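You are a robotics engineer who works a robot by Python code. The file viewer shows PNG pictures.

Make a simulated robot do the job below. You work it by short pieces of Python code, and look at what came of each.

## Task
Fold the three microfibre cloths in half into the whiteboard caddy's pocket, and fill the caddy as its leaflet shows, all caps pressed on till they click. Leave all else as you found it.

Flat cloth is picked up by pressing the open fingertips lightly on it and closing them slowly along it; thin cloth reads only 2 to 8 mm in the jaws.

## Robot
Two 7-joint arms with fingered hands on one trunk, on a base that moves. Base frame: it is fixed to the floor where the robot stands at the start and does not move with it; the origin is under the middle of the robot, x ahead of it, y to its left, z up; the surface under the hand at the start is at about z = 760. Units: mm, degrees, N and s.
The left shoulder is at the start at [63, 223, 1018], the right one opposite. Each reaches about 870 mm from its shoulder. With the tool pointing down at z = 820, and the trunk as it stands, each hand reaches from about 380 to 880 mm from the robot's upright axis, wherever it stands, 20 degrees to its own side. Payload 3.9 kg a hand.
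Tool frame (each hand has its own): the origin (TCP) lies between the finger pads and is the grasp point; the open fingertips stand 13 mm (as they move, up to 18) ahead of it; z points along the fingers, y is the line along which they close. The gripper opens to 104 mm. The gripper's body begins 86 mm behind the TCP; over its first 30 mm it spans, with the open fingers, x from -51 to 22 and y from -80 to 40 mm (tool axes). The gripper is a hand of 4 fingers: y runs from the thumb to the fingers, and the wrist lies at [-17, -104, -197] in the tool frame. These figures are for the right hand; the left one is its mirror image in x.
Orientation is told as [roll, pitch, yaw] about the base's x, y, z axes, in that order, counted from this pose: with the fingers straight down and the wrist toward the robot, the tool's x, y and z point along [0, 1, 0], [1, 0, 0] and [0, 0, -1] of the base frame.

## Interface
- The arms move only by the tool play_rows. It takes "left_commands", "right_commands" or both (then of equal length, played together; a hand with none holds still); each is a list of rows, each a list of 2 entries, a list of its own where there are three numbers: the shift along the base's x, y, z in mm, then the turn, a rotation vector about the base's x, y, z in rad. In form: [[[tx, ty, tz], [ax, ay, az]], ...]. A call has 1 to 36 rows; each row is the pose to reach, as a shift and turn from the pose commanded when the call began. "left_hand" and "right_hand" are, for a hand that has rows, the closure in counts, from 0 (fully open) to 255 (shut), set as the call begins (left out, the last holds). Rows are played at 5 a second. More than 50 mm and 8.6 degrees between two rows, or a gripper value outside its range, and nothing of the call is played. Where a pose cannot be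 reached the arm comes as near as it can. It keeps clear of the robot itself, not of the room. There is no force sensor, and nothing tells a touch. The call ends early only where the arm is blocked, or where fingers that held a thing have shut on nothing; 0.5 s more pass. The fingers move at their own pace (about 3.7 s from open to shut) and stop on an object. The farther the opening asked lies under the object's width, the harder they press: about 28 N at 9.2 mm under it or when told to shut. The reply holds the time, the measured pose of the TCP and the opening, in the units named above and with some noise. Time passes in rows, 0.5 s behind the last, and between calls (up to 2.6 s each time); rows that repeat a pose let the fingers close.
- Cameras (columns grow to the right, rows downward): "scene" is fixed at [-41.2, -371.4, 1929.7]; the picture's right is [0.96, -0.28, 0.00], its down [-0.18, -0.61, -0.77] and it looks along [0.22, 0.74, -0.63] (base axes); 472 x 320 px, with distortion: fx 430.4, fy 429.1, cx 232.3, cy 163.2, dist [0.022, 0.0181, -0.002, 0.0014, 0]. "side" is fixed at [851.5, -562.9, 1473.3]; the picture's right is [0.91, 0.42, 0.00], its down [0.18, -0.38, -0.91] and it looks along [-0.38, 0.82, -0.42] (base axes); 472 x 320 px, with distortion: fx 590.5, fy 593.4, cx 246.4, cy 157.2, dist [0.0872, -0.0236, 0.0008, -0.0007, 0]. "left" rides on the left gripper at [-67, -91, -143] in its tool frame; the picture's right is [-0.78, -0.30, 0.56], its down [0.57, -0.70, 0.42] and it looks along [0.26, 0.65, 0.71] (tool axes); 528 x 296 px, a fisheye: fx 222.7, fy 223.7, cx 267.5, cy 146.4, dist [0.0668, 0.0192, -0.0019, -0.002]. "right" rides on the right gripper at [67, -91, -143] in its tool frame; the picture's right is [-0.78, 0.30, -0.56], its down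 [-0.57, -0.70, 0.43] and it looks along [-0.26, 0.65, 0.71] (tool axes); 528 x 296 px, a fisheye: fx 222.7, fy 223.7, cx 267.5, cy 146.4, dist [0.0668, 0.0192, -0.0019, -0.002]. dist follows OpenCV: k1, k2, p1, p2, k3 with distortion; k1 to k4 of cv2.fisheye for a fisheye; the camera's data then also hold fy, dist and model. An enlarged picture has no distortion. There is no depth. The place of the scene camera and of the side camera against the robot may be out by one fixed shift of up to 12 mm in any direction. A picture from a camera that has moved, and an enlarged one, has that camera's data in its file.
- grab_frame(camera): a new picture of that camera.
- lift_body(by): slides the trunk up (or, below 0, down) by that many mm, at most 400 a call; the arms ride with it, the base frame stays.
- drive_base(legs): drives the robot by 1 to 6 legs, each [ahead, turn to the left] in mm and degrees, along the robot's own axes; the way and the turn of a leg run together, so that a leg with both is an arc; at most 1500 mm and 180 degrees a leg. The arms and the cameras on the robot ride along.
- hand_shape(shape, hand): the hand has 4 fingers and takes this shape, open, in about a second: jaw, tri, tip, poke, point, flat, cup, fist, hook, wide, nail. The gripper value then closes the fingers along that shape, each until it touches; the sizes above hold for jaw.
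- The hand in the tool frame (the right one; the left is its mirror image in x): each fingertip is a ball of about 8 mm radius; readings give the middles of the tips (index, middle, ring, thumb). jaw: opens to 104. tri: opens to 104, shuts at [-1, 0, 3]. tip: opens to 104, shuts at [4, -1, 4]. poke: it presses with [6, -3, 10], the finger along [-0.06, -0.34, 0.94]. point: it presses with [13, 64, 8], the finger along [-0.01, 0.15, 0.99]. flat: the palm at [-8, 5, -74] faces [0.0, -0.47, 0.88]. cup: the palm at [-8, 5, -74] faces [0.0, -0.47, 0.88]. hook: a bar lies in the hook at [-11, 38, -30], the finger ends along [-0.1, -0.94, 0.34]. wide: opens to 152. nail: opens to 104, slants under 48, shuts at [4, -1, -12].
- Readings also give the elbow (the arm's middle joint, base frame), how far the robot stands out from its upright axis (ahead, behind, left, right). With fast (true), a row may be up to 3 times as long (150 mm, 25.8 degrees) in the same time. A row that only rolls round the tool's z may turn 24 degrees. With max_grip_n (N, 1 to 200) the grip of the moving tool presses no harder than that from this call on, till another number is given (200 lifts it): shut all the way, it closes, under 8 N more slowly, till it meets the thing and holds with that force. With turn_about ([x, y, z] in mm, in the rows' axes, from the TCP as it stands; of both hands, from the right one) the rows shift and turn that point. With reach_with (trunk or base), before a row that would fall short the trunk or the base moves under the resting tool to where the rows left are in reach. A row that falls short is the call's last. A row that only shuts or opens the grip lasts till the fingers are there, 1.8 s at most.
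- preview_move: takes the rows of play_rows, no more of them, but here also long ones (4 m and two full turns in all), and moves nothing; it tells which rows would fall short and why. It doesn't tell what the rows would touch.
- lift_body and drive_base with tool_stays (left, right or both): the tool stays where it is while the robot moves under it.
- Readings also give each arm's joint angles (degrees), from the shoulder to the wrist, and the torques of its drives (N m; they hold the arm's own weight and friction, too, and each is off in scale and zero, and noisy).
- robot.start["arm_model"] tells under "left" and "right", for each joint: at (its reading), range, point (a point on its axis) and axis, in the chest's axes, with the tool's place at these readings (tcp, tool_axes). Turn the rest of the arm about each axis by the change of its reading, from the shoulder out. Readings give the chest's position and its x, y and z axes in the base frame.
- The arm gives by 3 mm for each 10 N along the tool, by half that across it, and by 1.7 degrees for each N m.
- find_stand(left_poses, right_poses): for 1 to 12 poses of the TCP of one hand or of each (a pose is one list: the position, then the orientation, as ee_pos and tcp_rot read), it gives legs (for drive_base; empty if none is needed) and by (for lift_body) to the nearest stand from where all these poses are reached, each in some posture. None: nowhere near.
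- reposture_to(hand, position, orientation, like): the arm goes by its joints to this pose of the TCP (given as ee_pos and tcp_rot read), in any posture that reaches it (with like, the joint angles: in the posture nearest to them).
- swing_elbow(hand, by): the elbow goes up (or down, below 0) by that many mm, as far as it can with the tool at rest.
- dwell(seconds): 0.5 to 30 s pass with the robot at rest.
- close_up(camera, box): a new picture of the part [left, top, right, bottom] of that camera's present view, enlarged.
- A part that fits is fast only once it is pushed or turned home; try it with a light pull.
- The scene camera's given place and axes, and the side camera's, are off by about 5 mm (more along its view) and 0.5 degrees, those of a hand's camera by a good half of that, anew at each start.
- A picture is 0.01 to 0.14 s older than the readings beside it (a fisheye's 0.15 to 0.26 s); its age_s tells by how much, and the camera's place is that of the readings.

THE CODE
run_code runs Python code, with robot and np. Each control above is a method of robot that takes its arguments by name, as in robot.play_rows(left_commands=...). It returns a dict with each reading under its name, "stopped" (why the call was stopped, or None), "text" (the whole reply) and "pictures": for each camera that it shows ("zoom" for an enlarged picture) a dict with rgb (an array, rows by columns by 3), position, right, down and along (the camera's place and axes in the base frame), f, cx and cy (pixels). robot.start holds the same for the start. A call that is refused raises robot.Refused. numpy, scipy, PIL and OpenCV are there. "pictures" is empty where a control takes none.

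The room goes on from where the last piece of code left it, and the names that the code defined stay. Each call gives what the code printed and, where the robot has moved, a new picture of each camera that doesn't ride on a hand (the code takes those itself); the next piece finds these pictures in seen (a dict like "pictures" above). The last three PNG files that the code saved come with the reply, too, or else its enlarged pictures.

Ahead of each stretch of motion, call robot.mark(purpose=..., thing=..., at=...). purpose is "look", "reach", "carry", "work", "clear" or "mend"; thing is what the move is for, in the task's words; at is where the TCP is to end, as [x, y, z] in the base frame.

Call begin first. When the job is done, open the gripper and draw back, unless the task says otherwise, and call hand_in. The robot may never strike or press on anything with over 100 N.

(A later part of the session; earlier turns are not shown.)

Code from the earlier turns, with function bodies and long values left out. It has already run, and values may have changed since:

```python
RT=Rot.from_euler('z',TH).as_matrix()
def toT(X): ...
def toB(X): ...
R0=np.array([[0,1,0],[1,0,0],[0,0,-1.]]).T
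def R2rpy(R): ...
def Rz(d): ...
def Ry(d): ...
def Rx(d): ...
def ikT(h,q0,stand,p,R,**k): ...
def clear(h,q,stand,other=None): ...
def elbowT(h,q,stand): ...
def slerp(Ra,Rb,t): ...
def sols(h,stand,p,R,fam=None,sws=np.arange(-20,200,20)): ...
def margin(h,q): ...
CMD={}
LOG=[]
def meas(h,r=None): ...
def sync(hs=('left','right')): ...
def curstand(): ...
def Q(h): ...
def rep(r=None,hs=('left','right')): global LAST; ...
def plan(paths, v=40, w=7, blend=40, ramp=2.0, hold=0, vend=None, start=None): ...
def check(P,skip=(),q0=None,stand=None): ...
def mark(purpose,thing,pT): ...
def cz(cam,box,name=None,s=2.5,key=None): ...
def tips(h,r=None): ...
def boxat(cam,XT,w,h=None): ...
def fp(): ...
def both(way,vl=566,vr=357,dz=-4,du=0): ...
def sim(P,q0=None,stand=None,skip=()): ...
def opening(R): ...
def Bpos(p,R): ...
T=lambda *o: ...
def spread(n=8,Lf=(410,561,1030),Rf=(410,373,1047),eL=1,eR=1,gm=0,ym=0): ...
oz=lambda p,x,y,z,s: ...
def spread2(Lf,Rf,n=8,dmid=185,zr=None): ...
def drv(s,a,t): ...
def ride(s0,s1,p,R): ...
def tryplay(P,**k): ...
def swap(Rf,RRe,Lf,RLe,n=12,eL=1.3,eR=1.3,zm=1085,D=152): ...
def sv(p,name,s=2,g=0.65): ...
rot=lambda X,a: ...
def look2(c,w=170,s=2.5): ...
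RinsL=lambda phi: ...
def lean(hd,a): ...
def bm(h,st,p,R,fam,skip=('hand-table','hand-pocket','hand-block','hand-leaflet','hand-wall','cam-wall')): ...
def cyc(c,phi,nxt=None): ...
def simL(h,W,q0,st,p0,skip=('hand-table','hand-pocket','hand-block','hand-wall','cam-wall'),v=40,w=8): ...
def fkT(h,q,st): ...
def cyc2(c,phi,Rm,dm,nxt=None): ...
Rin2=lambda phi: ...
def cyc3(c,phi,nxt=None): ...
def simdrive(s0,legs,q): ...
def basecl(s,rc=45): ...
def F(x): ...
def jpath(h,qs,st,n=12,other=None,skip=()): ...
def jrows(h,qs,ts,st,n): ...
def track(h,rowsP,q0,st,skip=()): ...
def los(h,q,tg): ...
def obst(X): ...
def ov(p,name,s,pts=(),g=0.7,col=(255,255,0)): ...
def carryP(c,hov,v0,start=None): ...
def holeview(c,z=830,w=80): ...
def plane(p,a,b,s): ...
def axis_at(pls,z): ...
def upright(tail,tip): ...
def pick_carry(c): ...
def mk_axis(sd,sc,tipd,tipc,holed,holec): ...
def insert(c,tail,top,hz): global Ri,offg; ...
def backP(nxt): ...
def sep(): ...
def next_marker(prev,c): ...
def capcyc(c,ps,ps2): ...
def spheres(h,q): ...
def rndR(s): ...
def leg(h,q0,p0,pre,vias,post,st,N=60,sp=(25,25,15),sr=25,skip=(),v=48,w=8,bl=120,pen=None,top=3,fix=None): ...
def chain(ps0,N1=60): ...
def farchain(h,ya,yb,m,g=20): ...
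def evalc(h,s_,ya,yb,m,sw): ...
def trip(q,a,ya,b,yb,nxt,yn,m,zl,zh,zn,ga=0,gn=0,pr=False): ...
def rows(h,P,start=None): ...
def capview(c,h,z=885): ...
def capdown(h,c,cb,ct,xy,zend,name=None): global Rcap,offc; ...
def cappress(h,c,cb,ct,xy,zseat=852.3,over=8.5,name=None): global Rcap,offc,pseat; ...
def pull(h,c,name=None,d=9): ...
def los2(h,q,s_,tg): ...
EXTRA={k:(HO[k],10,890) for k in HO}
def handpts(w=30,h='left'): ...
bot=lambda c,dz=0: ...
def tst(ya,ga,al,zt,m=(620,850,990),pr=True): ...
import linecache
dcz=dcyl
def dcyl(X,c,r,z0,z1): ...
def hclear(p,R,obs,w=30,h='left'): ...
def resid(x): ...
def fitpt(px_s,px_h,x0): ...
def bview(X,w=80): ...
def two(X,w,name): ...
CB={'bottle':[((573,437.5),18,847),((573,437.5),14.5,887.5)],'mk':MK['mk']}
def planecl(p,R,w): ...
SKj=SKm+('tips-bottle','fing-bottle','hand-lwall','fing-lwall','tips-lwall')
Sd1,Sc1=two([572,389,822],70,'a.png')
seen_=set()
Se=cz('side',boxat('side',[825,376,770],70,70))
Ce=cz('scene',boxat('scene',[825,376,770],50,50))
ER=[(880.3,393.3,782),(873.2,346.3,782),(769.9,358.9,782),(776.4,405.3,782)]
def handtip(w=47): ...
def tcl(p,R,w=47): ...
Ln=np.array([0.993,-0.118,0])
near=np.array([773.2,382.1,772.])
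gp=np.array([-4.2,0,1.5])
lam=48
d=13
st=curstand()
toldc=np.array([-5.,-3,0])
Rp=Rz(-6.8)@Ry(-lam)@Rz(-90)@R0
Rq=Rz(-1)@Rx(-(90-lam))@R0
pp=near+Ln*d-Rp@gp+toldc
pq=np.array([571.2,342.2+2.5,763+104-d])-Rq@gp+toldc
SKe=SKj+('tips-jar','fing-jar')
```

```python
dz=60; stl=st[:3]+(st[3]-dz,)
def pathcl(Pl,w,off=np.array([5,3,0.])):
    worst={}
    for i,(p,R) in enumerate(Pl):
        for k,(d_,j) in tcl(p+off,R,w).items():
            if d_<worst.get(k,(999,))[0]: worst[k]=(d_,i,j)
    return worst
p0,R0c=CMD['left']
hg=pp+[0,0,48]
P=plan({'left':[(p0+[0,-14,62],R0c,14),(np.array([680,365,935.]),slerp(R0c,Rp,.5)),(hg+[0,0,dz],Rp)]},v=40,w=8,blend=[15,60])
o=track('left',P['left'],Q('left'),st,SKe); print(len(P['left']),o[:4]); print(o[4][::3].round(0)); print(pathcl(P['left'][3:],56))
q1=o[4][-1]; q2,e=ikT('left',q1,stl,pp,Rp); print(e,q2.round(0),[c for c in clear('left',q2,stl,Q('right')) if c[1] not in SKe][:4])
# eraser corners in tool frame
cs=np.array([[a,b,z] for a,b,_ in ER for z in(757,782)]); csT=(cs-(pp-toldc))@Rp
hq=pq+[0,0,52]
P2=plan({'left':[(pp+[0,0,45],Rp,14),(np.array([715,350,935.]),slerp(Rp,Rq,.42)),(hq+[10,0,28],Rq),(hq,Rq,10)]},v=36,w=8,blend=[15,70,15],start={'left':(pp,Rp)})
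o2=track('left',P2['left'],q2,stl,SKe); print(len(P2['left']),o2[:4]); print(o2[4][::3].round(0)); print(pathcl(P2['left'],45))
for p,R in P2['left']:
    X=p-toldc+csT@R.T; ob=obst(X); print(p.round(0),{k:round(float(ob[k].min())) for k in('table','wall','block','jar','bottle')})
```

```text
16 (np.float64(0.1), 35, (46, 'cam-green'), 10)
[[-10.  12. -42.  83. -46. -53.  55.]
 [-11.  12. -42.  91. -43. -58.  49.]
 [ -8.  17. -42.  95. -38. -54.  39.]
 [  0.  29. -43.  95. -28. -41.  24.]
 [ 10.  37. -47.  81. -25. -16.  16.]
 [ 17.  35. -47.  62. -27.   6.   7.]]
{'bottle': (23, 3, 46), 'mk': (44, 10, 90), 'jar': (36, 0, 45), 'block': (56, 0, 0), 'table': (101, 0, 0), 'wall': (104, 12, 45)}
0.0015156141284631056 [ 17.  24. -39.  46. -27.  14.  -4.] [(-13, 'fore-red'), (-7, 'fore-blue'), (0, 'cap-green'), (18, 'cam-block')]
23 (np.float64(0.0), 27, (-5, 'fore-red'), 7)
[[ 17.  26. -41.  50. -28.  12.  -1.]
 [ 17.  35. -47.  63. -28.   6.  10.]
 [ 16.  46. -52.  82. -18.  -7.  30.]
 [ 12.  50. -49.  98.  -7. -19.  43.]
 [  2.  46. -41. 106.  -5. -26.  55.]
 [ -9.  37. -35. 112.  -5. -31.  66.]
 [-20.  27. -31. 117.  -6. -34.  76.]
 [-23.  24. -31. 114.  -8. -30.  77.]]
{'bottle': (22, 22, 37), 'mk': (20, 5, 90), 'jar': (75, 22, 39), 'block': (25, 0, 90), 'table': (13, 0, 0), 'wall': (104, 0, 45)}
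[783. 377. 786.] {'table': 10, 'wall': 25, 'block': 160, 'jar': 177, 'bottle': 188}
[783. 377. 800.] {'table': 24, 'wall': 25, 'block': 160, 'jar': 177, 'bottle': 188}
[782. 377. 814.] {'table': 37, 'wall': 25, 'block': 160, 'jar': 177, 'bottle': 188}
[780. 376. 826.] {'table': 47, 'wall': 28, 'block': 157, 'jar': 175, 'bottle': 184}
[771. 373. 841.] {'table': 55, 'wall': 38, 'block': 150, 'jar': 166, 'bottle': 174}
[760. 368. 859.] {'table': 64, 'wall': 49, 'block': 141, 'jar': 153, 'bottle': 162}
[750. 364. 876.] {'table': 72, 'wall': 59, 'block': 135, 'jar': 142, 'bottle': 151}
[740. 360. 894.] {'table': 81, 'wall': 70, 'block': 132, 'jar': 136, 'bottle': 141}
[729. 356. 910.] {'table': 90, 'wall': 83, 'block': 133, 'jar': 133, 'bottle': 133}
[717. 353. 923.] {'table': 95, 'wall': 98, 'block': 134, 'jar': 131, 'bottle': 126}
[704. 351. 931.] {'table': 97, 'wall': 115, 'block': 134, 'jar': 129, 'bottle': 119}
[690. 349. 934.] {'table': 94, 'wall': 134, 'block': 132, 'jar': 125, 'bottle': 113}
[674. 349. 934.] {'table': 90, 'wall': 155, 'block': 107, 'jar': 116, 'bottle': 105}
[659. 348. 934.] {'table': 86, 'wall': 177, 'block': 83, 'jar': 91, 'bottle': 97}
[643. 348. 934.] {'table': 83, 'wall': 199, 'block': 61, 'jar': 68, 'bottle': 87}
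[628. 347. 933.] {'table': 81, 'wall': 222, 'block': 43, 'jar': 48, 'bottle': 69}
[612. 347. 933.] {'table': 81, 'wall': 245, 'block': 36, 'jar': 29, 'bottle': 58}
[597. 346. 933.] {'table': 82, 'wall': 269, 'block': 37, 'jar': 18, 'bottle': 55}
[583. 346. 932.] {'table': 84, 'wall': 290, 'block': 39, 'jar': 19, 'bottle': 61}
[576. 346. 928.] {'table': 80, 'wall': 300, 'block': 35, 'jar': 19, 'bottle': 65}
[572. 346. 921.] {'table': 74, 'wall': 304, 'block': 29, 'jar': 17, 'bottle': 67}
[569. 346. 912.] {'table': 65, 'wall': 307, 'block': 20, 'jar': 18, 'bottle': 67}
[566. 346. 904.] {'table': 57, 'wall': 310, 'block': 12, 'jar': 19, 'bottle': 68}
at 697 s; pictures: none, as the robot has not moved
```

```python
def evalpath(vias,dz,pr=False):
    stl=st[:3]+(st[3]-dz,)
    W=[(p0+[0,-14,62],R0c,14)]+vias+[(hg+[0,0,dz],Rp)]
    P=plan({'left':W},v=40,w=8.3,blend=[15]+[70]*len(vias))
    o=track('left',P['left'],Q('left'),st,SKe); q=o[4][-1]
    for z in np.linspace(48,0,5): q,e=ikT('left',q,stl,pp+[0,0,z],Rp)
    c=[c for c in clear('left',q,stl) if c[1] not in SKe+('cam-block',)][0]
    if pr: print(o[4][::3].round(0))
    return len(P['left']),o[:4],q.round(0),c,P,q
for dz in(50,70,90):
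  for ya,la,ga,pv in[(-75,0,0,(650,400,940)),(-90,10,0,(670,400,940)),(-97,15,0,(680,400,940)),(-100,20,-10,(690,400,940)),(-110,20,0,(700,400,940))]:
    Rv=Rz(ya+90)@Ry(-la)@Rz(-90)@Ry(ga)@R0
    r=evalpath([(np.array(pv,float),Rv)],dz); print(dz,(ya,la,ga),r[:4])
```

```text
50 (-75, 0, 0) (19, (np.float64(0.1), 35, (47, 'cam-green'), 16), array([ 22.,  30., -56.,  55.,  31.,   6., -47.]), (-4, 'cap-green'))
50 (-90, 10, 0) (19, (np.float64(0.1), 35, (47, 'cam-green'), 15), array([ 22.,  30., -55.,  55.,  29.,   6., -46.]), (-5, 'cap-green'))
50 (-97, 15, 0) (19, (np.float64(0.1), 35, (47, 'cam-green'), 15), array([ 22.,  30., -55.,  54.,  27.,   7., -44.]), (-7, 'cap-green'))
50 (-100, 20, -10) (19, (np.float64(0.1), 35, (47, 'cam-green'), 15), array([ 21.,  29., -54.,  52.,  19.,   8., -37.]), (-10, 'cap-green'))
50 (-110, 20, 0) (20, (np.float64(0.1), 35, (47, 'cam-green'), 22), array([ 22.,  30., -56.,  55.,  31.,   6., -47.]), (-4, 'cap-green'))
70 (-75, 0, 0) (19, (np.float64(0.1), 35, (59, 'cam-green'), 16), array([ 20.,  33., -52.,  62.,  29.,   2., -47.]), (-5, 'cap-green'))
70 (-90, 10, 0) (19, (np.float64(0.1), 35, (59, 'cam-green'), 15), array([ 20.,  33., -52.,  62.,  27.,   2., -44.]), (-6, 'cap-green'))
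70 (-97, 15, 0) (19, (np.float64(0.1), 35, (59, 'cam-green'), 15), array([ 20.,  32., -52.,  61.,  24.,   3., -42.]), (-8, 'cap-green'))
70 (-100, 20, -10) (19, (np.float64(0.1), 35, (59, 'cam-green'), 15), array([ 20.,  32., -52.,  59.,  16.,   4., -34.]), (-11, 'cap-green'))
70 (-110, 20, 0) (20, (np.float64(0.1), 35, (59, 'cam-green'), 22), array([ 20.,  33., -52.,  62.,  27.,   2., -44.]), (-6, 'cap-green'))
90 (-75, 0, 0) (19, (np.float64(0.1), 35, (72, 'elbow-chest'), 16), array([ 18.,  35., -50.,  68.,  27.,  -2., -46.]), (-6, 'cap-green'))
90 (-90, 10, 0) (19, (np.float64(0.1), 35, (72, 'elbow-chest'), 15), array([ 18.,  35., -51.,  67.,  25.,  -1., -43.]), (-7, 'cap-green'))
90 (-97, 15, 0) (19, (np.float64(0.1), 35, (72, 'elbow-chest'), 15), array([ 18.,  35., -51.,  67.,  22.,  -0., -40.]), (-9, 'cap-green'))
90 (-100, 20, -10) (19, (np.float64(0.1), 35, (72, 'elbow-chest'), 15), array([ 18.,  35., -51.,  65.,  14.,   1., -32.]), (-11, 'cap-green'))
90 (-110, 20, 0) (20, (np.float64(0.1), 35, (72, 'elbow-chest'), 22), array([ 18.,  35., -51.,  67.,  23.,  -1., -41.]), (-8, 'cap-green'))
at 697 s; pictures: none, as the robot has not moved
```

```python
for lam_ in(44,48):
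  Rp_=Rz(-6.8)@Ry(-lam_)@Rz(-90)@R0; pp_=near+Ln*d-Rp_@gp+toldc
  for zt in(1390,1360,1330):
    s=st[:3]+(zt,); print(lam_,zt)
    for sw,q in sols('left',s,pp_,Rp_,None,np.arange(0,61,12)):
        if abs(q[4])<125 and q[2]>-80: print('   ',sw,q.round(0),round(margin('left',q)),elbowT('left',q,s).round(0),[c for c in clear('left',q,s) if c[1] not in SKe+('cam-block',)][:2])
```

```text
44 1390
    0 [  19.    3.    8.   50.   59.  -34. -133.] 26 [ 387.  556. 1127.] [(41, 'cam-green'), (42, 'cam-red')]
    0 [ 23.   3.  22.  25. -97.  34.   6.] 23 [ 405.  554. 1136.] [(-2, 'fore-red'), (6, 'fore-green')]
    12 [  18.   10.   -5.   51.   68.  -29. -127.] 33 [ 394.  582. 1128.] [(41, 'cam-green'), (42, 'cam-red')]
    12 [ 22.   6.  11.  25. -87.  32.   6.] 23 [ 407.  561. 1136.] [(-2, 'fore-red'), (7, 'fore-green')]
    24 [  19.   17.  -21.   52.   79.  -22. -122.] 40 [ 409.  607. 1136.] [(41, 'cam-green'), (42, 'cam-red')]
    24 [ 22.   8.   1.  25. -76.  30.   6.] 23 [ 409.  568. 1136.] [(-2, 'fore-red'), (8, 'fore-blue')]
    36 [  23.   25.  -37.   53.   93.  -14. -120.] 48 [ 432.  627. 1152.] [(41, 'cam-green'), (42, 'cam-red')]
    36 [ 22.  11.  -9.  26. -66.  27.   5.] 24 [ 411.  574. 1137.] [(-1, 'fore-red'), (8, 'fore-blue')]
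    48 [  28.   30.  -49.   52.  115.  -10. -129.] 43 [ 456.  634. 1171.] [(41, 'cam-green'), (42, 'cam-red')]
    48 [ 22.  13. -19.  27. -54.  25.   3.] 25 [ 413.  582. 1138.] [(0, 'fore-red'), (8, 'fore-blue')]
    60 [ 22.  17. -32.  29. -38.  22.   0.] 27 [ 417.  592. 1140.] [(1, 'fore-red'), (9, 'fore-blue')]
44 1360
    0 [  15.    0.   10.   61.   49.  -39. -125.] 23 [ 364.  554. 1088.] [(39, 'elbow-chest'), (41, 'cam-green')]
    0 [  17.    3.   18.   40. -107.   36.   21.] 26 [ 379.  566. 1093.] [(-11, 'fore-red'), (-3, 'fore-blue')]
    12 [  14.    7.   -1.   62.   55.  -34. -119.] 30 [ 370.  582. 1088.] [(41, 'cam-green'), (42, 'cam-red')]
    12 [ 16.   7.   8.  39. -97.  33.  22.] 30 [ 384.  580. 1094.] [(-10, 'fore-red'), (-4, 'fore-blue')]
    24 [  14.   14.  -13.   63.   61.  -28. -112.] 37 [ 382.  609. 1093.] [(41, 'cam-green'), (42, 'cam-red')]
    24 [ 16.  11.  -2.  39. -88.  30.  23.] 34 [ 389.  593. 1096.] [(-8, 'fore-red'), (-5, 'fore-blue')]
    36 [  15.   22.  -26.   63.   66.  -21. -104.] 45 [ 400.  634. 1104.] [(41, 'cam-green'), (42, 'cam-red')]
    36 [ 17.  14. -11.  39. -78.  27.  22.] 37 [ 395.  604. 1099.] [(-6, 'fore-red'), (-5, 'fore-blue')]
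    48 [ 19.  30. -41.  64.  70. -12. -92.] 53 [ 424.  655. 1123.] [(41, 'cam-green'), (42, 'cam-red')]
    48 [ 17.  17. -19.  40. -69.  24.  21.] 38 [ 400.  613. 1102.] [(-5, 'fore-red'), (-4, 'fore-blue')]
    60 [ 17.  19. -24.  41. -62.  22.  19.] 39 [ 404.  619. 1105.] [(-4, 'fore-red'), (-4, 'fore-blue')]
44 1330
    0 [  12.   -1.   10.   70.   44.  -43. -119.] 22 [ 349.  554. 1054.] [(32, 'elbow-chest'), (41, 'cam-green')]
    0 [  13.    4.   16.   50. -114.   39.   33.] 27 [ 364.  576. 1056.] [(-13, 'fore-red'), (-9, 'fore-blue')]
    12 [  11.    6.   -1.   70.   48.  -38. -112.] 29 [ 355.  585. 1053.] [(41, 'cam-green'), (42, 'cam-red')]
    12 [  13.    9.    6.   50. -105.   34.   35.] 32 [ 371.  596. 1059.] [(-10, 'fore-blue'), (-8, 'fore-red')]
    24 [  11.   13.  -11.   71.   53.  -32. -104.] 36 [ 367.  614. 1058.] [(41, 'cam-green'), (42, 'cam-red')]
    24 [ 13.  14.  -5.  49. -95.  30.  36.] 37 [ 380.  615. 1063.] [(-9, 'fore-blue'), (-4, 'fore-red')]
    36 [ 12.  21. -21.  71.  56. -26. -96.] 44 [ 382.  640. 1068.] [(41, 'cam-green'), (42, 'cam-red')]
    36 [ 14.  19. -15.  49. -84.  26.  36.] 42 [ 391.  632. 1070.] [(-7, 'fore-blue'), (0, 'fore-red')]
    48 [ 14.  28. -32.  72.  57. -19. -86.] 51 [ 402.  662. 1082.] [(41, 'cam-green'), (41, 'cap-bottle')]
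    48 [ 15.  25. -26.  50. -71.  21.  34.] 48 [ 403.  647. 1079.] [(-5, 'fore-blue'), (4, 'fore-red')]
    60 [ 18.  34. -44.  72.  53. -11. -72.] 57 [ 423.  677. 1100.] [(28, 'cap-bottle'), (33, 'cap-green')]
    60 [ 18.  30. -39.  52. -52.  15.  27.] 50 [ 419.  662. 1091.] [(-4, 'fore-blue'), (5, 'fore-red')]
48 1390
    0 [  18.    4.    7.   51.   66.  -31. -140.] 27 [ 381.  563. 1124.] [(36, 'wrist-red'), (37, 'cam-green')]
    0 [ 22.   2.  22.  25. -90.  33.  -3.] 23 [ 399.  551. 1133.] [(-10, 'fore-red'), (-5, 'fore-green')]
    12 [  17.   11.   -8.   52.   76.  -25. -135.] 34 [ 391.  590. 1126.] [(36, 'wrist-red'), (37, 'cam-green')]
    12 [ 21.   4.  12.  25. -80.  31.  -4.] 23 [ 400.  558. 1132.] [(-10, 'fore-red'), (-4, 'fore-green')]
    24 [  19.   19.  -23.   53.   89.  -18. -131.] 41 [ 409.  615. 1137.] [(36, 'wrist-red'), (37, 'cam-green')]
    24 [ 21.   7.   2.  26. -69.  29.  -4.] 24 [ 401.  564. 1132.] [(-10, 'fore-red'), (-3, 'fore-green')]
    36 [  23.   26.  -37.   52.  108.  -12. -136.] 36 [ 433.  631. 1153.] [(36, 'wrist-red'), (37, 'cam-green')]
    36 [ 21.   9.  -9.  27. -58.  27.  -6.] 25 [ 402.  572. 1133.] [(-9, 'fore-red'), (-2, 'fore-green')]
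    48 [ 20.  12. -20.  28. -44.  24.  -8.] 26 [ 405.  581. 1133.] [(-8, 'fore-red'), (-3, 'cap-green')]
    60 [ 21.  16. -34.  32. -25.  20. -13.] 30 [ 410.  594. 1136.] [(-6, 'cap-green'), (-5, 'fore-red')]
48 1360
    0 [  14.    0.    9.   62.   54.  -36. -131.] 23 [ 357.  558. 1085.] [(36, 'wrist-red'), (37, 'cam-green')]
    0 [  16.    2.   18.   40. -101.   34.   12.] 25 [ 371.  562. 1090.] [(-22, 'fore-red'), (-9, 'fore-blue')]
    12 [  12.    7.   -2.   63.   60.  -30. -124.] 30 [ 364.  587. 1086.] [(36, 'wrist-red'), (37, 'cam-green')]
    12 [ 15.   6.   8.  40. -91.  31.  13.] 29 [ 375.  576. 1090.] [(-22, 'fore-red'), (-11, 'fore-blue')]
    24 [  13.   15.  -14.   63.   65.  -23. -117.] 38 [ 377.  615. 1092.] [(36, 'wrist-red'), (37, 'cam-green')]
    24 [ 15.   9.  -1.  40. -81.  28.  13.] 32 [ 380.  589. 1092.] [(-21, 'fore-red'), (-13, 'fore-blue')]
    36 [  15.   23.  -29.   64.   70.  -15. -108.] 46 [ 398.  642. 1105.] [(36, 'wrist-red'), (37, 'cam-green')]
    36 [ 15.  12.  -9.  40. -72.  25.  11.] 35 [ 384.  599. 1094.] [(-20, 'fore-red'), (-13, 'fore-blue')]
    48 [ 21.  32. -50.  64.  61.  -2. -79.] 55 [ 430.  662. 1129.] [(19, 'cap-bottle'), (25, 'cap-green')]
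    48 [ 15.  15. -15.  41. -64.  23.  10.] 38 [ 388.  607. 1096.] [(-19, 'fore-red'), (-13, 'fore-blue')]
    60 [  31.   39.  -62.   64.  123.    1. -127.] 41 [ 473.  665. 1165.] [(36, 'wrist-red'), (37, 'cam-green')]
    60 [ 16.  17. -21.  41. -56.  21.   8.] 39 [ 392.  614. 1098.] [(-18, 'fore-red'), (-13, 'fore-blue')]
48 1330
    0 [  11.   -1.    9.   71.   47.  -40. -124.] 22 [ 341.  556. 1051.] [(31, 'elbow-chest'), (36, 'wrist-red')]
    0 [  12.    3.   15.   50. -108.   36.   24.] 26 [ 355.  574. 1054.] [(-28, 'fore-red'), (-18, 'fore-blue')]
    12 [   9.    6.   -1.   71.   51.  -34. -117.] 29 [ 348.  588. 1051.] [(36, 'wrist-red'), (37, 'cam-green')]
    12 [ 11.   8.   5.  50. -98.  32.  26.] 31 [ 362.  595. 1055.] [(-24, 'fore-red'), (-21, 'fore-blue')]
    24 [   9.   13.  -11.   72.   55.  -28. -109.] 36 [ 360.  617. 1056.] [(36, 'wrist-red'), (37, 'cam-green')]
    24 [ 11.  13.  -5.  50. -88.  27.  26.] 36 [ 371.  613. 1059.] [(-22, 'fore-blue'), (-20, 'fore-red')]
    36 [  10.   21.  -22.   72.   57.  -22. -100.] 44 [ 376.  643. 1065.] [(36, 'wrist-red'), (36, 'fore-green')]
    36 [ 12.  18. -16.  50. -76.  23.  25.] 41 [ 382.  631. 1066.] [(-22, 'fore-blue'), (-16, 'fore-red')]
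    48 [ 13.  28. -33.  72.  56. -14. -88.] 51 [ 396.  664. 1080.] [(27, 'cap-bottle'), (32, 'fore-green')]
    48 [ 14.  24. -28.  51. -60.  17.  21.] 47 [ 395.  648. 1075.] [(-21, 'fore-blue'), (-14, 'fore-red')]
    60 [ 17.  33. -45.  71.  45.  -6. -67.] 56 [ 415.  677. 1095.] [(9, 'cap-bottle'), (13, 'cap-green')]
    60 [ 17.  31. -43.  56. -30.   9.   5.] 54 [ 412.  666. 1089.] [(-16, 'fore-blue'), (-15, 'fore-red')]
at 697 s; pictures: none, as the robot has not moved
```

```python
lam=47; Rp=Rz(-6.8)@Ry(-lam)@Rz(-90)@R0; Rq=Rz(-1)@Rx(-(90-lam))@R0
pp=near+Ln*d-Rp@gp+toldc; pq=np.array([571.2,342.2+2.5,763+104-d])-Rq@gp+toldc
dz=80; stl=st[:3]+(st[3]-dz,)
qp=[q for sw,q in sols('left',stl,pp,Rp,-1,[24]) if q[4]>0][0]; print(qp.round(0))
hg=pp+[0,0,50]; qh=qp
for z in(15,30,50): qh,e=ikT('left',qh,stl,pp+[0,0,z],Rp)
print(qh.round(0))
pu=p0+[0,-16,95]; qu=Q('left')
for t in(.3,.6,1): qu,e=ikT('left',qu,st,p0+t*(pu-p0),R0c)
Pl=[]
for t in np.linspace(0,1,13):
    q=qu+t*(qh-qu); p,R=fkT('left',q,st); Pl.append((p,R)); print(q.round(0),p.round(0),[c for c in clear('left',q,st,Q('right'))][:2])
print(pathcl(Pl,56))
csT=(cs-(pp-toldc))@Rp; hq=pq+[0,0,52]
for via,tt in(((715,345,935),.42),((700,335,940),.5),((720,345,945),.3)):
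    P2=plan({'left':[(pp+[0,0,45],Rp,14),(np.array(via,float),slerp(Rp,Rq,tt)),(hq+[10,-4,28],Rq),(hq,Rq,10)]},v=36,w=8,blend=[15,70,15],start={'left':(pp,Rp)})
    o2=track('left',P2['left'],qp,stl,SKe+('cam-block',)); print(len(P2['left']),o2[:4],o2[4][-1].round(0)); print(pathcl(P2['left'],45))
    q3,e=ikT('left',o2[4][-1],stl,pq+[0,0,15],Rq); print('  ',q3.round(0),[c for c in clear('left',q3,stl,Q('right')) if c[1] not in SKe][:4])
```

```text
[  10.   14.  -12.   69.   57.  -28. -110.]
[   7.   13.  -10.   81.   46.  -34. -100.]
[-12.  12. -42.  99. -41. -64.  42.] [564. 368. 916.] [(45, 'tips-bottle'), (64, 'fore-chest')]
[-11.  12. -39.  98. -33. -61.  30.] [576. 375. 901.] [(31, 'tips-bottle'), (64, 'tips-jar')]
[ -9.  12. -36.  96. -26. -59.  19.] [589. 381. 888.] [(23, 'tips-bottle'), (51, 'tips-jar')]
[ -8.  12. -34.  95. -19. -56.   7.] [603. 385. 878.] [(23, 'tips-bottle'), (42, 'tips-jar')]
[ -6.  12. -31.  93. -12. -54.  -5.] [617. 388. 871.] [(15, 'fing-bottle'), (37, 'tips-jar')]
[ -4.  13. -28.  92.  -4. -51. -17.] [633. 389. 865.] [(14, 'fing-bottle'), (40, 'tips-jar')]
[ -3.  13. -26.  90.   3. -49. -29.] [651. 388. 863.] [(23, 'fing-bottle'), (50, 'tips-jar')]
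[ -1.  13. -23.  88.  10. -46. -40.] [670. 387. 863.] [(39, 'fing-bottle'), (64, 'tips-jar')]
[  0.  13. -21.  87.  17. -44. -52.] [690. 385. 865.] [(59, 'fing-bottle'), (78, 'cam-green')]
[  2.  13. -18.  85.  25. -42. -64.] [712. 382. 871.] [(68, 'cam-green'), (69, 'cam-bottle')]
[  4.  13. -15.  84.  32. -39. -76.] [734. 379. 880.] [(62, 'cam-green'), (66, 'cam-bottle')]
[  5.  13. -13.  82.  39. -37. -88.] [758. 378. 892.] [(62, 'cam-green'), (66, 'cam-red')]
[   7.   13.  -10.   81.   46.  -34. -100.] [783. 377. 906.] [(71, 'cam-green'), (72, 'cam-red')]
{'bottle': (0, 3, 47), 'mk': (40, 4, 49), 'jar': (48, 4, 45), 'block': (54, 4, 0), 'table': (86, 6, 0), 'wall': (104, 12, 45)}
23 (np.float64(0.0), 0, (-52, 'elbow-chest'), 9) [-33. -22. -11. 120.  14. -47.  12.]
{'bottle': (21, 22, 37), 'mk': (22, 4, 90), 'jar': (74, 22, 39), 'block': (27, 0, 90), 'table': (13, 0, 0), 'wall': (104, 0, 45)}
   [-31. -20.  -9. 114.  18. -42.   9.] [(-46, 'elbow-chest'), (3, 'hand-bottle'), (27, 'hand-green'), (59, 'hand-red')]
23 (np.float64(0.0), 1, (-52, 'elbow-chest'), 8) [-33. -21. -11. 120.  14. -47.  12.]
{'bottle': (21, 22, 37), 'mk': (20, 5, 90), 'jar': (74, 22, 39), 'block': (27, 0, 90), 'table': (13, 0, 0), 'wall': (104, 0, 45)}
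   [-31. -19.  -9. 114.  18. -42.  10.] [(-46, 'elbow-chest'), (3, 'hand-bottle'), (27, 'hand-green'), (59, 'hand-red')]
23 (np.float64(0.0), 0, (-53, 'elbow-chest'), 10) [-33. -22. -11. 120.  14. -47.  11.]
{'bottle': (21, 22, 37), 'mk': (22, 4, 90), 'jar': (74, 22, 39), 'block': (27, 0, 90), 'table': (13, 0, 0), 'wall': (104, 0, 45)}
   [-31. -20.  -9. 114.  18. -42.   9.] [(-47, 'elbow-chest'), (3, 'hand-bottle'), (27, 'hand-green'), (59, 'hand-red')]
at 697 s; pictures: none, as the robot has not moved
```

```python
hg=pp+[0,0,62]; qh=qp
for z in(15,30,62): qh,e=ikT('left',qh,stl,pp+[0,0,z],Rp)
for pu,Ru in[((600,360,950),Rz(-40)@Rx(12)@R0),((640,360,950),Rz(-55)@Rx(5)@R0),((670,365,945),Rz(-65)@Ry(0)@R0)]:
    P=plan({'left':[(p0+[0,-14,62],R0c,16),(np.array(pu,float),Ru)]},v=40,w=8.3,blend=[25])
    o=track('left',P['left'],Q('left'),st,SKe); qu=o[4][-1]; Pl=[fkT('left',qu+t*(qh-qu),st) for t in np.linspace(0,1,13)]
    print(pu,len(P['left']),o[:4],qu.round(0),pathcl(P['left'][3:],56)); print('   ',[int(p[2]) for p,R in Pl],pathcl(Pl,56))
```

```text
(600, 360, 950) 8 (np.float64(0.1), 35, (69, 'fore-chest'), 12) [ -7.  20. -37. 109. -13. -61.  23.] {'bottle': (34, 0, 34), 'mk': (74, 0, 34), 'jar': (39, 0, 45), 'block': (59, 0, 0), 'table': (104, 0, 0), 'wall': (251, 4, 44)}
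    [950, 940, 932, 926, 920, 916, 912, 910, 909, 910, 911, 914, 918] {'bottle': (53, 2, 45), 'mk': (78, 11, 90), 'jar': (100, 3, 45), 'block': (116, 4, 45), 'table': (138, 8, 0), 'wall': (104, 12, 45)}
(640, 360, 950) 10 (np.float64(0.1), 35, (72, 'elbow-chest'), 15) [  2.  32. -35. 107.  18. -53.   8.] {'bottle': (28, 2, 45), 'mk': (74, 0, 34), 'jar': (39, 0, 45), 'block': (59, 0, 0), 'table': (104, 0, 0), 'wall': (205, 6, 44)}
    [950, 947, 945, 943, 940, 938, 936, 933, 930, 928, 925, 921, 918] {'bottle': (74, 0, 45), 'mk': (80, 12, 90), 'jar': (120, 0, 45), 'block': (139, 0, 45), 'table': (145, 12, 0), 'wall': (104, 12, 45)}
(670, 365, 945) 11 (np.float64(0.1), 35, (72, 'elbow-chest'), 17) [ 11.  40. -36. 101.  43. -48.  -7.] {'bottle': (24, 2, 45), 'mk': (69, 3, 49), 'jar': (40, 0, 45), 'block': (60, 0, 0), 'table': (105, 0, 0), 'wall': (170, 7, 80)}
    [945, 946, 946, 947, 946, 945, 944, 941, 938, 934, 930, 924, 918] {'bottle': (90, 0, 45), 'mk': (80, 12, 90), 'jar': (129, 0, 45), 'block': (142, 0, 45), 'table': (145, 12, 0), 'wall': (104, 12, 45)}
at 697 s; pictures: none, as the robot has not moved
```

```python
n=0
for k,v in list(linecache.cache.items()):
    if k.startswith('code') and len(v)>2:
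        for l in v[2]:
            if 'robot.reposture_to' in l and n<4 and 'linecache' not in l and "in l" not in l: print(k,l.strip()[:260]); n+=1
```

```text
at 697 s; pictures: none, as the robot has not moved
```

```python
P=plan({'left':[(p0+[0,-14,62],R0c,16),(np.array([600,360,950.]),Rz(-40)@Rx(12)@R0)]},v=40,w=8.3,blend=[25])
mark('clear','magnets jar',P['left'][-1][0]); tryplay(P)
mark('reach','eraser',pp)
ph=hg+[0,0,dz]
try:
    r=robot.reposture_to(hand='left',position=[float(x) for x in toB(ph)],orientation=[float(x) for x in R2rpy(RT@Rp)],like=[float(x) for x in qh]); LAST=r; sync(); rep(r)
except robot.Refused as e: print('refused',e)
print(ph,R2rpy(Rp),qh.round(0))
```

```text
t 699.2 stopped: None stand [ 114.4  414.   -22.6 1419.2]
  NOTE ["left joints allow a turn about the tool's z of: [250.0, -60.0]"]
  left [600.4 360.3 950. ] rpy [ 12.1   0.  -39.9] err [0.4 0.3 0. ] 0.1 w 55.4 q [ -7.  21. -37. 109. -13. -61.  24.] el [ 286.  677. 1142.] [(74, 'fore-chest'), (75, 'tips-bottle')]
t 702.1 stopped: None stand [ 114.5  414.1  -22.6 1418.6]
  left [783.  377.1 917.7] rpy [ 47.    0.1 -96.7] err [0. 0. 0.] 0.0 w 55.4 q [  6.  12.  -8.  83.  44. -36. -98.] el [ 344.  620. 1140.] [(80, 'cam-green'), (82, 'cam-red')]
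  right [ 504.4 -102.3 1221.2] rpy [ 27.6 -13.  -69.8] err [0. 0. 0.] 0.0 w 31.3 q [   1.   60.    7.  125. -153.   74. -100.] el [  26.  -63. 1276.] [(239, 'wrist-chest'), (322, 'up-oup')]
[782.9 377.4 918.1] [ 47.    0.  -96.8] [  6.  13. -10.  83.  45. -36. -98.]
at 702 s; pictures: scene, side
```

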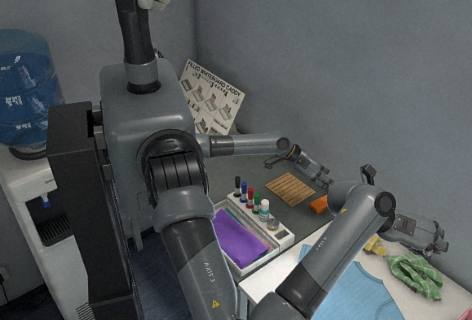

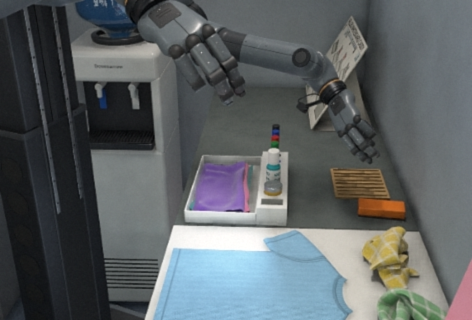

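```python
mark('reach','eraser',pp)
r=robot.hand_shape(shape='tip',hand='left'); rep(r,('left',)); fp()
r=robot.lift_body(by=-dz); LAST=r; sync(); rep(r)
X=[790,380,800]
Se=cz('side',boxat('side',X,90,90)); Ce=cz('scene',boxat('scene',X,66,66)); Lk=cz('left',boxat('left',[800,375,790],170,170))
pts=[toT(t) for t in tips('left')]
ov(Se,'a.png',2,pts); ov(Ce,'b.png',2,pts); ov(Lk,'c.png',2,pts+[np.array(e)+toldc for e in ER])
```

```text
t 703.0 stopped: None stand [ 114.6  414.1  -22.6 1418.6]
  left [783.2 377.5 917.4] rpy [ 46.9   0.1 -96.7] err [ 0.2  0.3 -0.3] 0.1 w 95.0 q [  6.  12.  -8.  83.  44. -36. -98.] el [ 344.  620. 1140.] [(81, 'cam-green'), (82, 'cam-red')]
left [[-11.5, 54.1, 3.6], [11.2, -2.8, -44.8], [29.8, -6.9, -53.8], [-0.2, -60.4, 0.7]]
right [[9.1, 22.4, 4.2], [-10.9, 22.8, 4.2], [-30.5, -7.3, -54.7], [0.0, -23.3, 2.2]]
t 704.5 stopped: None stand [ 114.2  414.4  -22.6 1339.2]
  left [782.9 377.7 838. ] rpy [ 46.9   0.1 -96.7] err [0. 0. 0.] 0.0 w 95.0 q [  6.  12.  -8.  83.  44. -36. -98.] el [ 344.  620. 1061.] [(38, 'cam-green'), (40, 'cam-red')]
  right [ 504.5 -102.8 1141.4] rpy [ 27.7 -13.  -69.8] err [0. 0. 0.] 0.0 w 31.3 q [   1.   60.    7.  125. -154.   73. -100.] el [  26.  -63. 1197.] [(239, 'wrist-chest'), (322, 'up-oup')]
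at 705 s; pictures: scene, side, a.png, b.png, c.png
```

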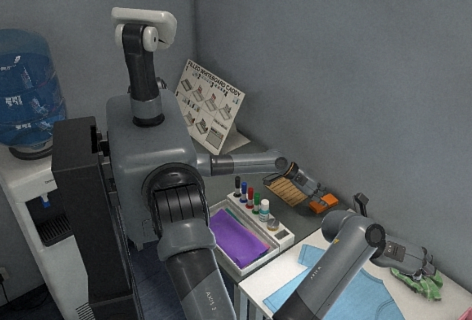

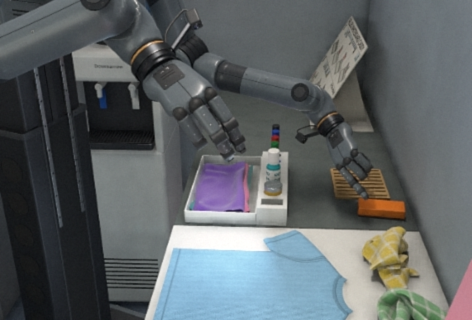

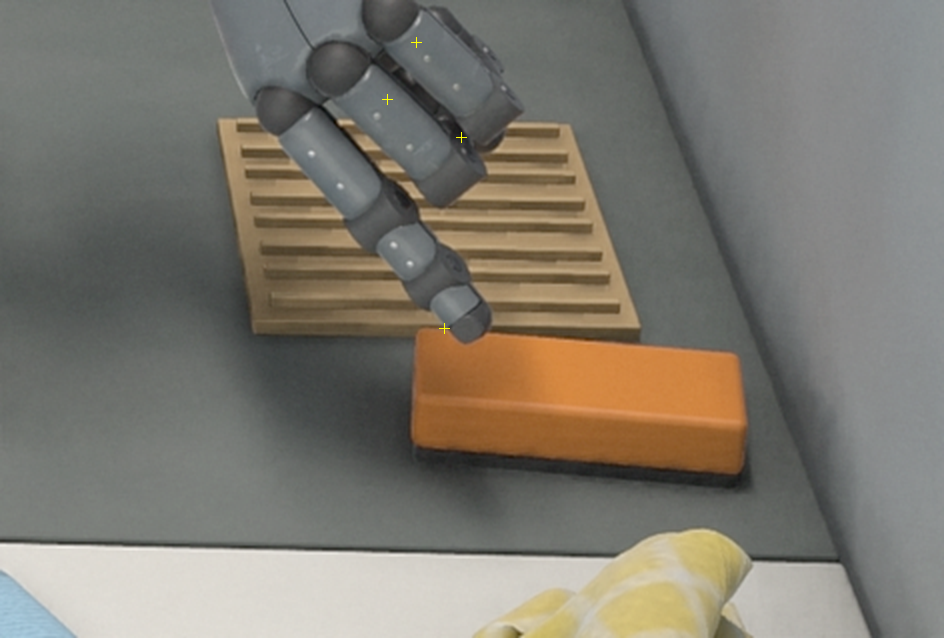

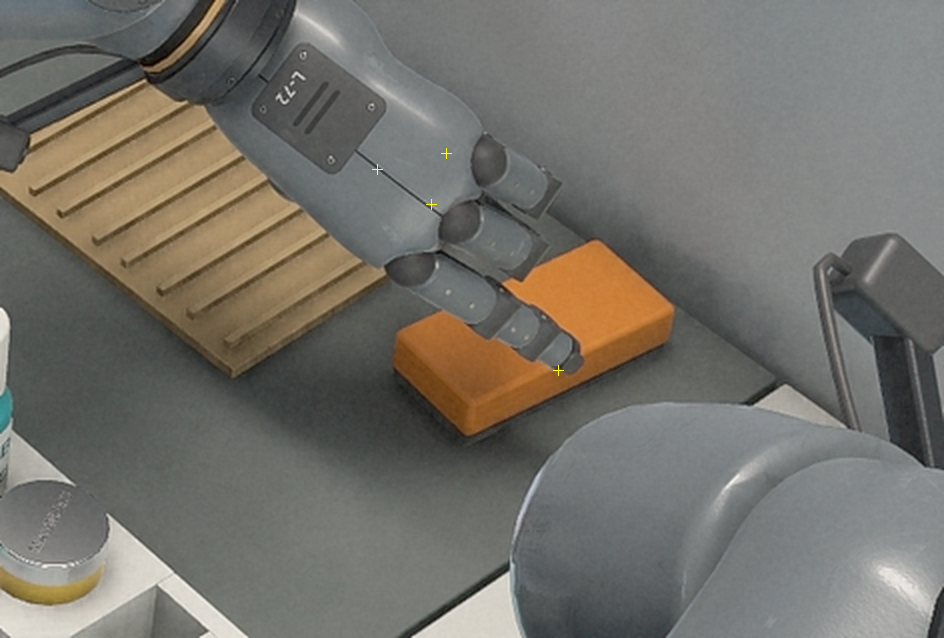

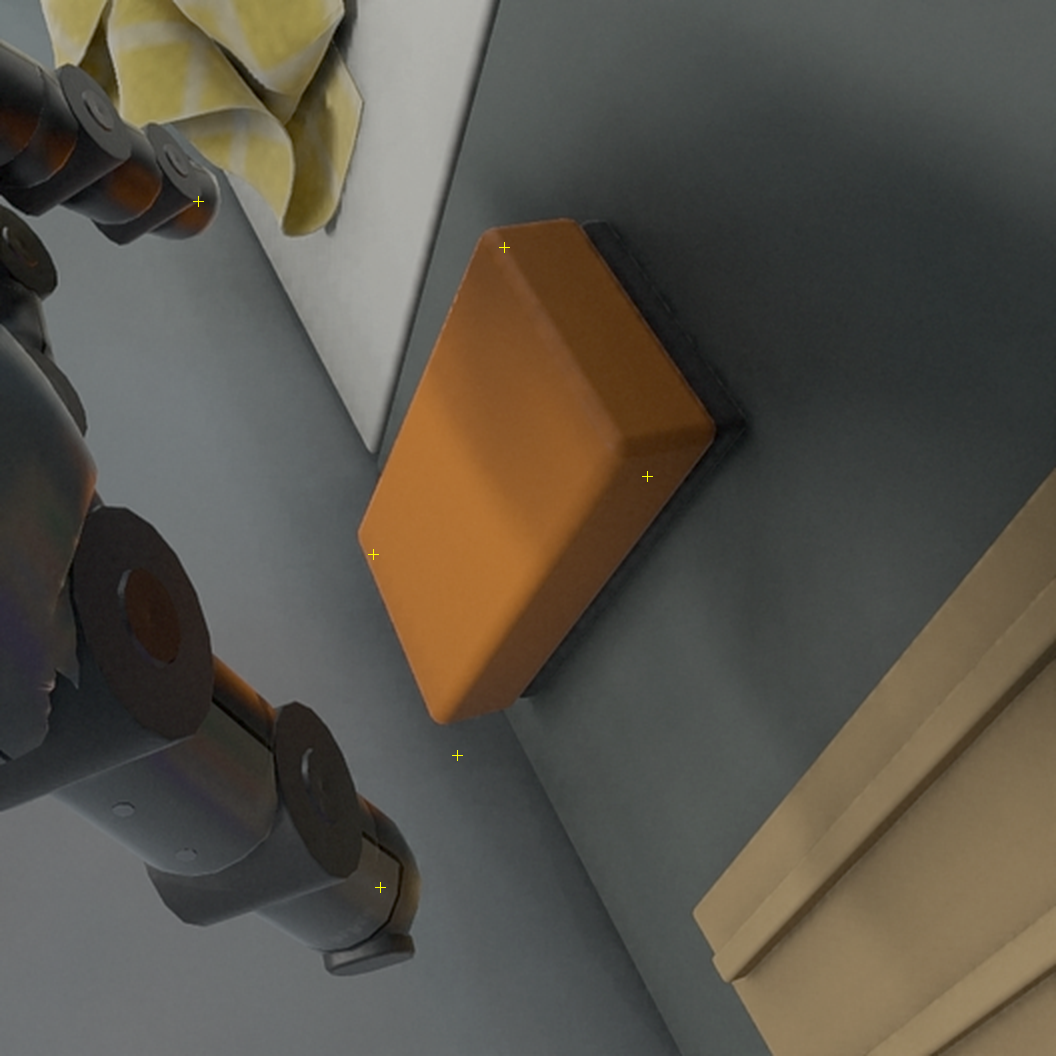

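```python
pm,Rm=meas('left'); ti=toT(tips('left')[0]); ib=T((Se,466,314,2),(Ce,559,352,2)); print(ti,ib,ib[0]-(ti-Rm[:,2]*2.5))
for dx in(0,14):
    C=np.array([oz(Lk,x+dx,y,782,2) for x,y in((490,230),(624,452),(439,725),(357,533))]); print(C.tolist(),np.linalg.norm(C[0]-C[1]),np.linalg.norm(C[2]-C[1]),np.degrees(np.arctan2(*((C[2]+C[3]-C[0]-C[1])[[1,0]]))))
print([T((Se,*a,2),(Ce,*b,2)) for a,b in(((414,396),(470,402)),((746,421),(674,309)),((740,352),(598,239)),((416,327),(395,335)),((412,446),(469,435)),((742,474),(668,342)))])
```

```text
[771.4 324.6 827. ] (array([778.4, 330.5, 828.6]), [0.5, 0.5]) [ 8.8  5.7 -0.2]
[[765.0, 350.9, 782.0], [772.2, 396.7, 782.0], [877.1, 382.2, 782.0], [871.0, 334.8, 782.0]] 46.36248483418465 105.89740317873708 -8.255575690235649
[[762.2, 354.5, 782.0], [769.6, 399.0, 782.0], [870.6, 385.9, 782.0], [864.0, 340.3, 782.0]] 45.11108511219831 101.84601121300726 -7.66680426181417
[(array([769.8, 360.3, 782.2]), [0.4, 0.4]), (array([873. , 346.4, 782.5]), [0.9, 0.9]), (array([880.1, 392.4, 782.2]), [0.6, 0.6]), (array([775.2, 404.9, 782.2]), [0.5, 0.5]), (array([770.5, 358.6, 764.7]), [0.7, 0.7]), (array([874.2, 346.6, 762.9]), [0.5, 0.5])]
at 705 s; pictures: none, as the robot has not moved
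```

```python
toldc=np.array([-8.5,-5.3,0]); near=np.array([772.6,382.2,772.7]); gp=np.array([-4.3,0,0.7]); d=14
Rp=Rz(-7.2)@Ry(-lam)@Rz(-90)@R0; pp=near+Ln*d-Rp@gp+toldc; print(pp,tcl(pp-toldc,Rp,64))
P=plan({'left':[(pp+[0,0,30],Rp,10),(pp,Rp,7)]},v=12,w=3,blend=8); check(P,skip=SKe)
mark('reach','eraser',pp); tryplay(P,lh=98); fp()
X=[790,380,785]
Se=cz('side',boxat('side',X,70,70)); Lk=cz('left',boxat('left',[790,375,775],150,150)); Sw=cz('side',boxat('side',[660,440,830],170,170))
ov(Se,'a.png',2); ov(Lk,'b.png',1.6); ov(Sw,'c.png',2)
```

```text
[780.4 374.9 776.3] {'bottle': (54, 90), 'mk': (42, 90), 'jar': (85, 90), 'block': (22, 90), 'table': (3, 0), 'wall': (102, 45)}
  sim left rows 9 err 0.1 margin 35 q [  10.   13.  -11.   69.   56.  -29. -111.] el [ 363.  612. 1066.] [(20, 'cam-block', 8), (36, 'cam-green', 2), (38, 'cam-red', 3), (38, 'wrist-red', 8)]
t 706.8 stopped: None stand [ 114.4  414.2  -22.6 1339.2]
  NOTE ["left joints allow a turn about the tool's z of: [230.0, -60.0]"]
  left [780.6 374.9 775.6] rpy [ 46.9   0.1 -97.3] err [ 0.2 -0.1 -0.7] 0.2 w 65.9 q [  10.   13.  -12.   69.   56.  -28. -110.] el [ 364.  614. 1066.] [(3, 'tips-table'), (20, 'cam-block')]
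left [[-9.8, 39.1, 3.4], [10.7, -2.7, -46.7], [29.8, -6.9, -53.8], [0.1, -40.4, 3.3]]
right [[9.1, 22.4, 4.2], [-10.9, 22.8, 4.2], [-30.5, -7.3, -54.7], [0.0, -23.3, 2.2]]
at 707 s; pictures: scene, side, a.png, b.png, c.png
```

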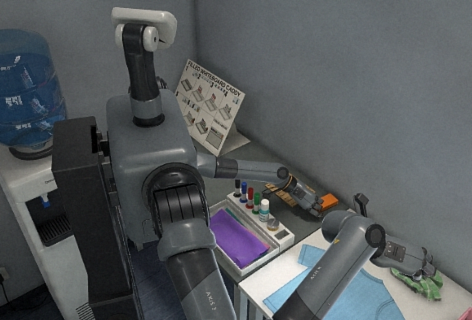

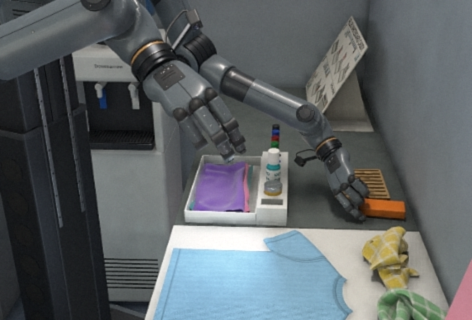

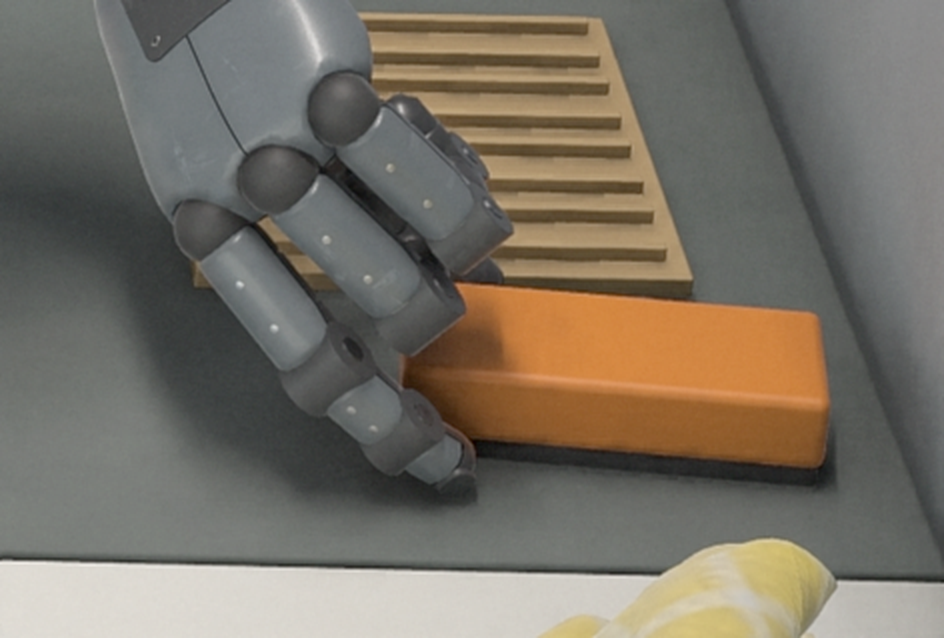

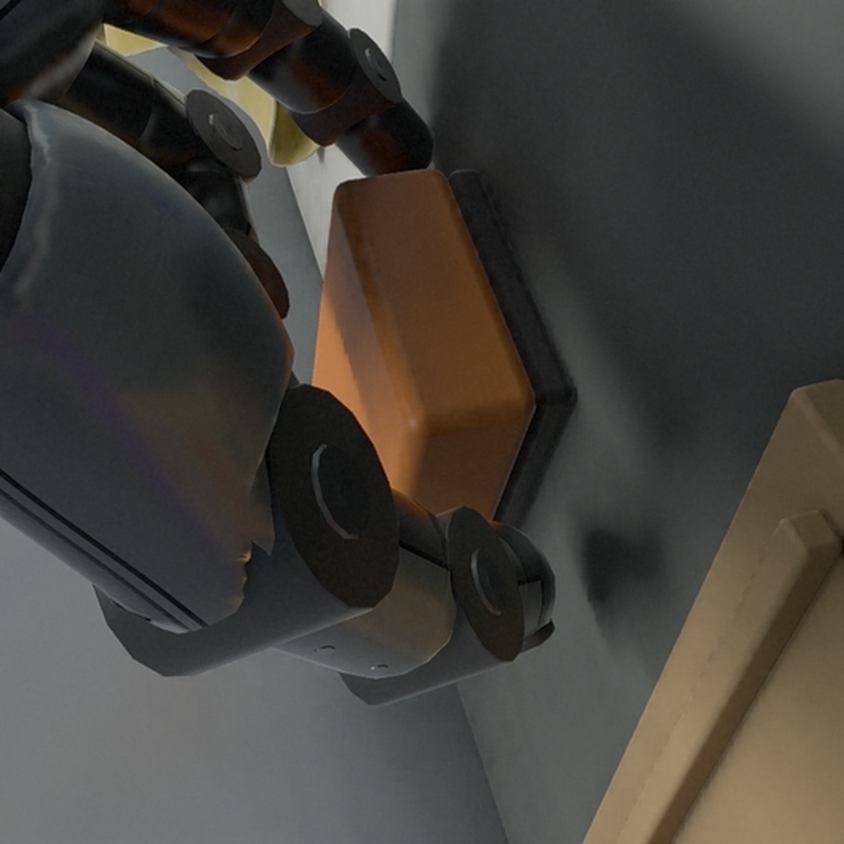

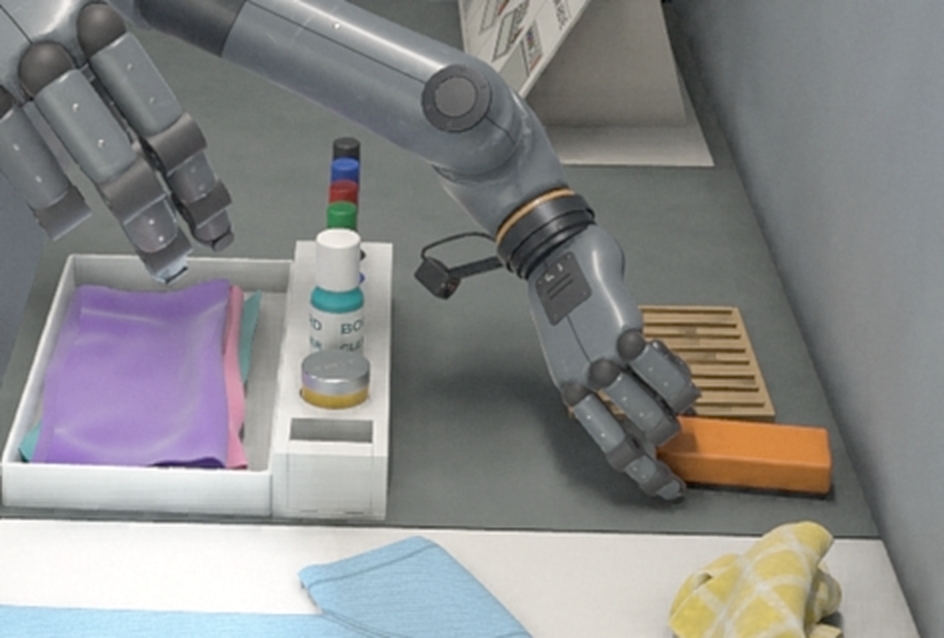

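```python
pp=pp+[0.8,0,0.6]
mark('reach','eraser',pp); tryplay({'left':[(pp,Rp)]*5},lh=255,max_grip_n=22); fp()
Se=cz('side',boxat('side',X,70,70)); Lk=cz('left',boxat('left',[790,375,775],150,150))
ov(Se,'a.png',2); ov(Lk,'b.png',1.6)
```

```text
t 709.2 stopped: None stand [ 114.5  414.3  -22.6 1339.2]
  NOTE ["left joints allow a turn about the tool's z of: [230.0, -60.0]"]
  left [781.2 375.6 776.3] rpy [ 46.9   0.1 -97.3] err [-0.   0.7 -0.6] 0.2 w 39.2 q [  10.   13.  -11.   69.   56.  -28. -110.] el [ 364.  614. 1066.] [(4, 'tips-table'), (21, 'cam-block')]
left [[-8.6, 24.9, 3.8], [11.5, -2.9, -56.1], [30.3, -4.4, -63.8], [2.2, -31.8, 2.8]]
right [[9.1, 22.4, 4.2], [-10.9, 22.8, 4.2], [-30.5, -7.3, -54.7], [0.0, -23.3, 2.2]]
at 709 s; pictures: scene, side, a.png, b.png
```

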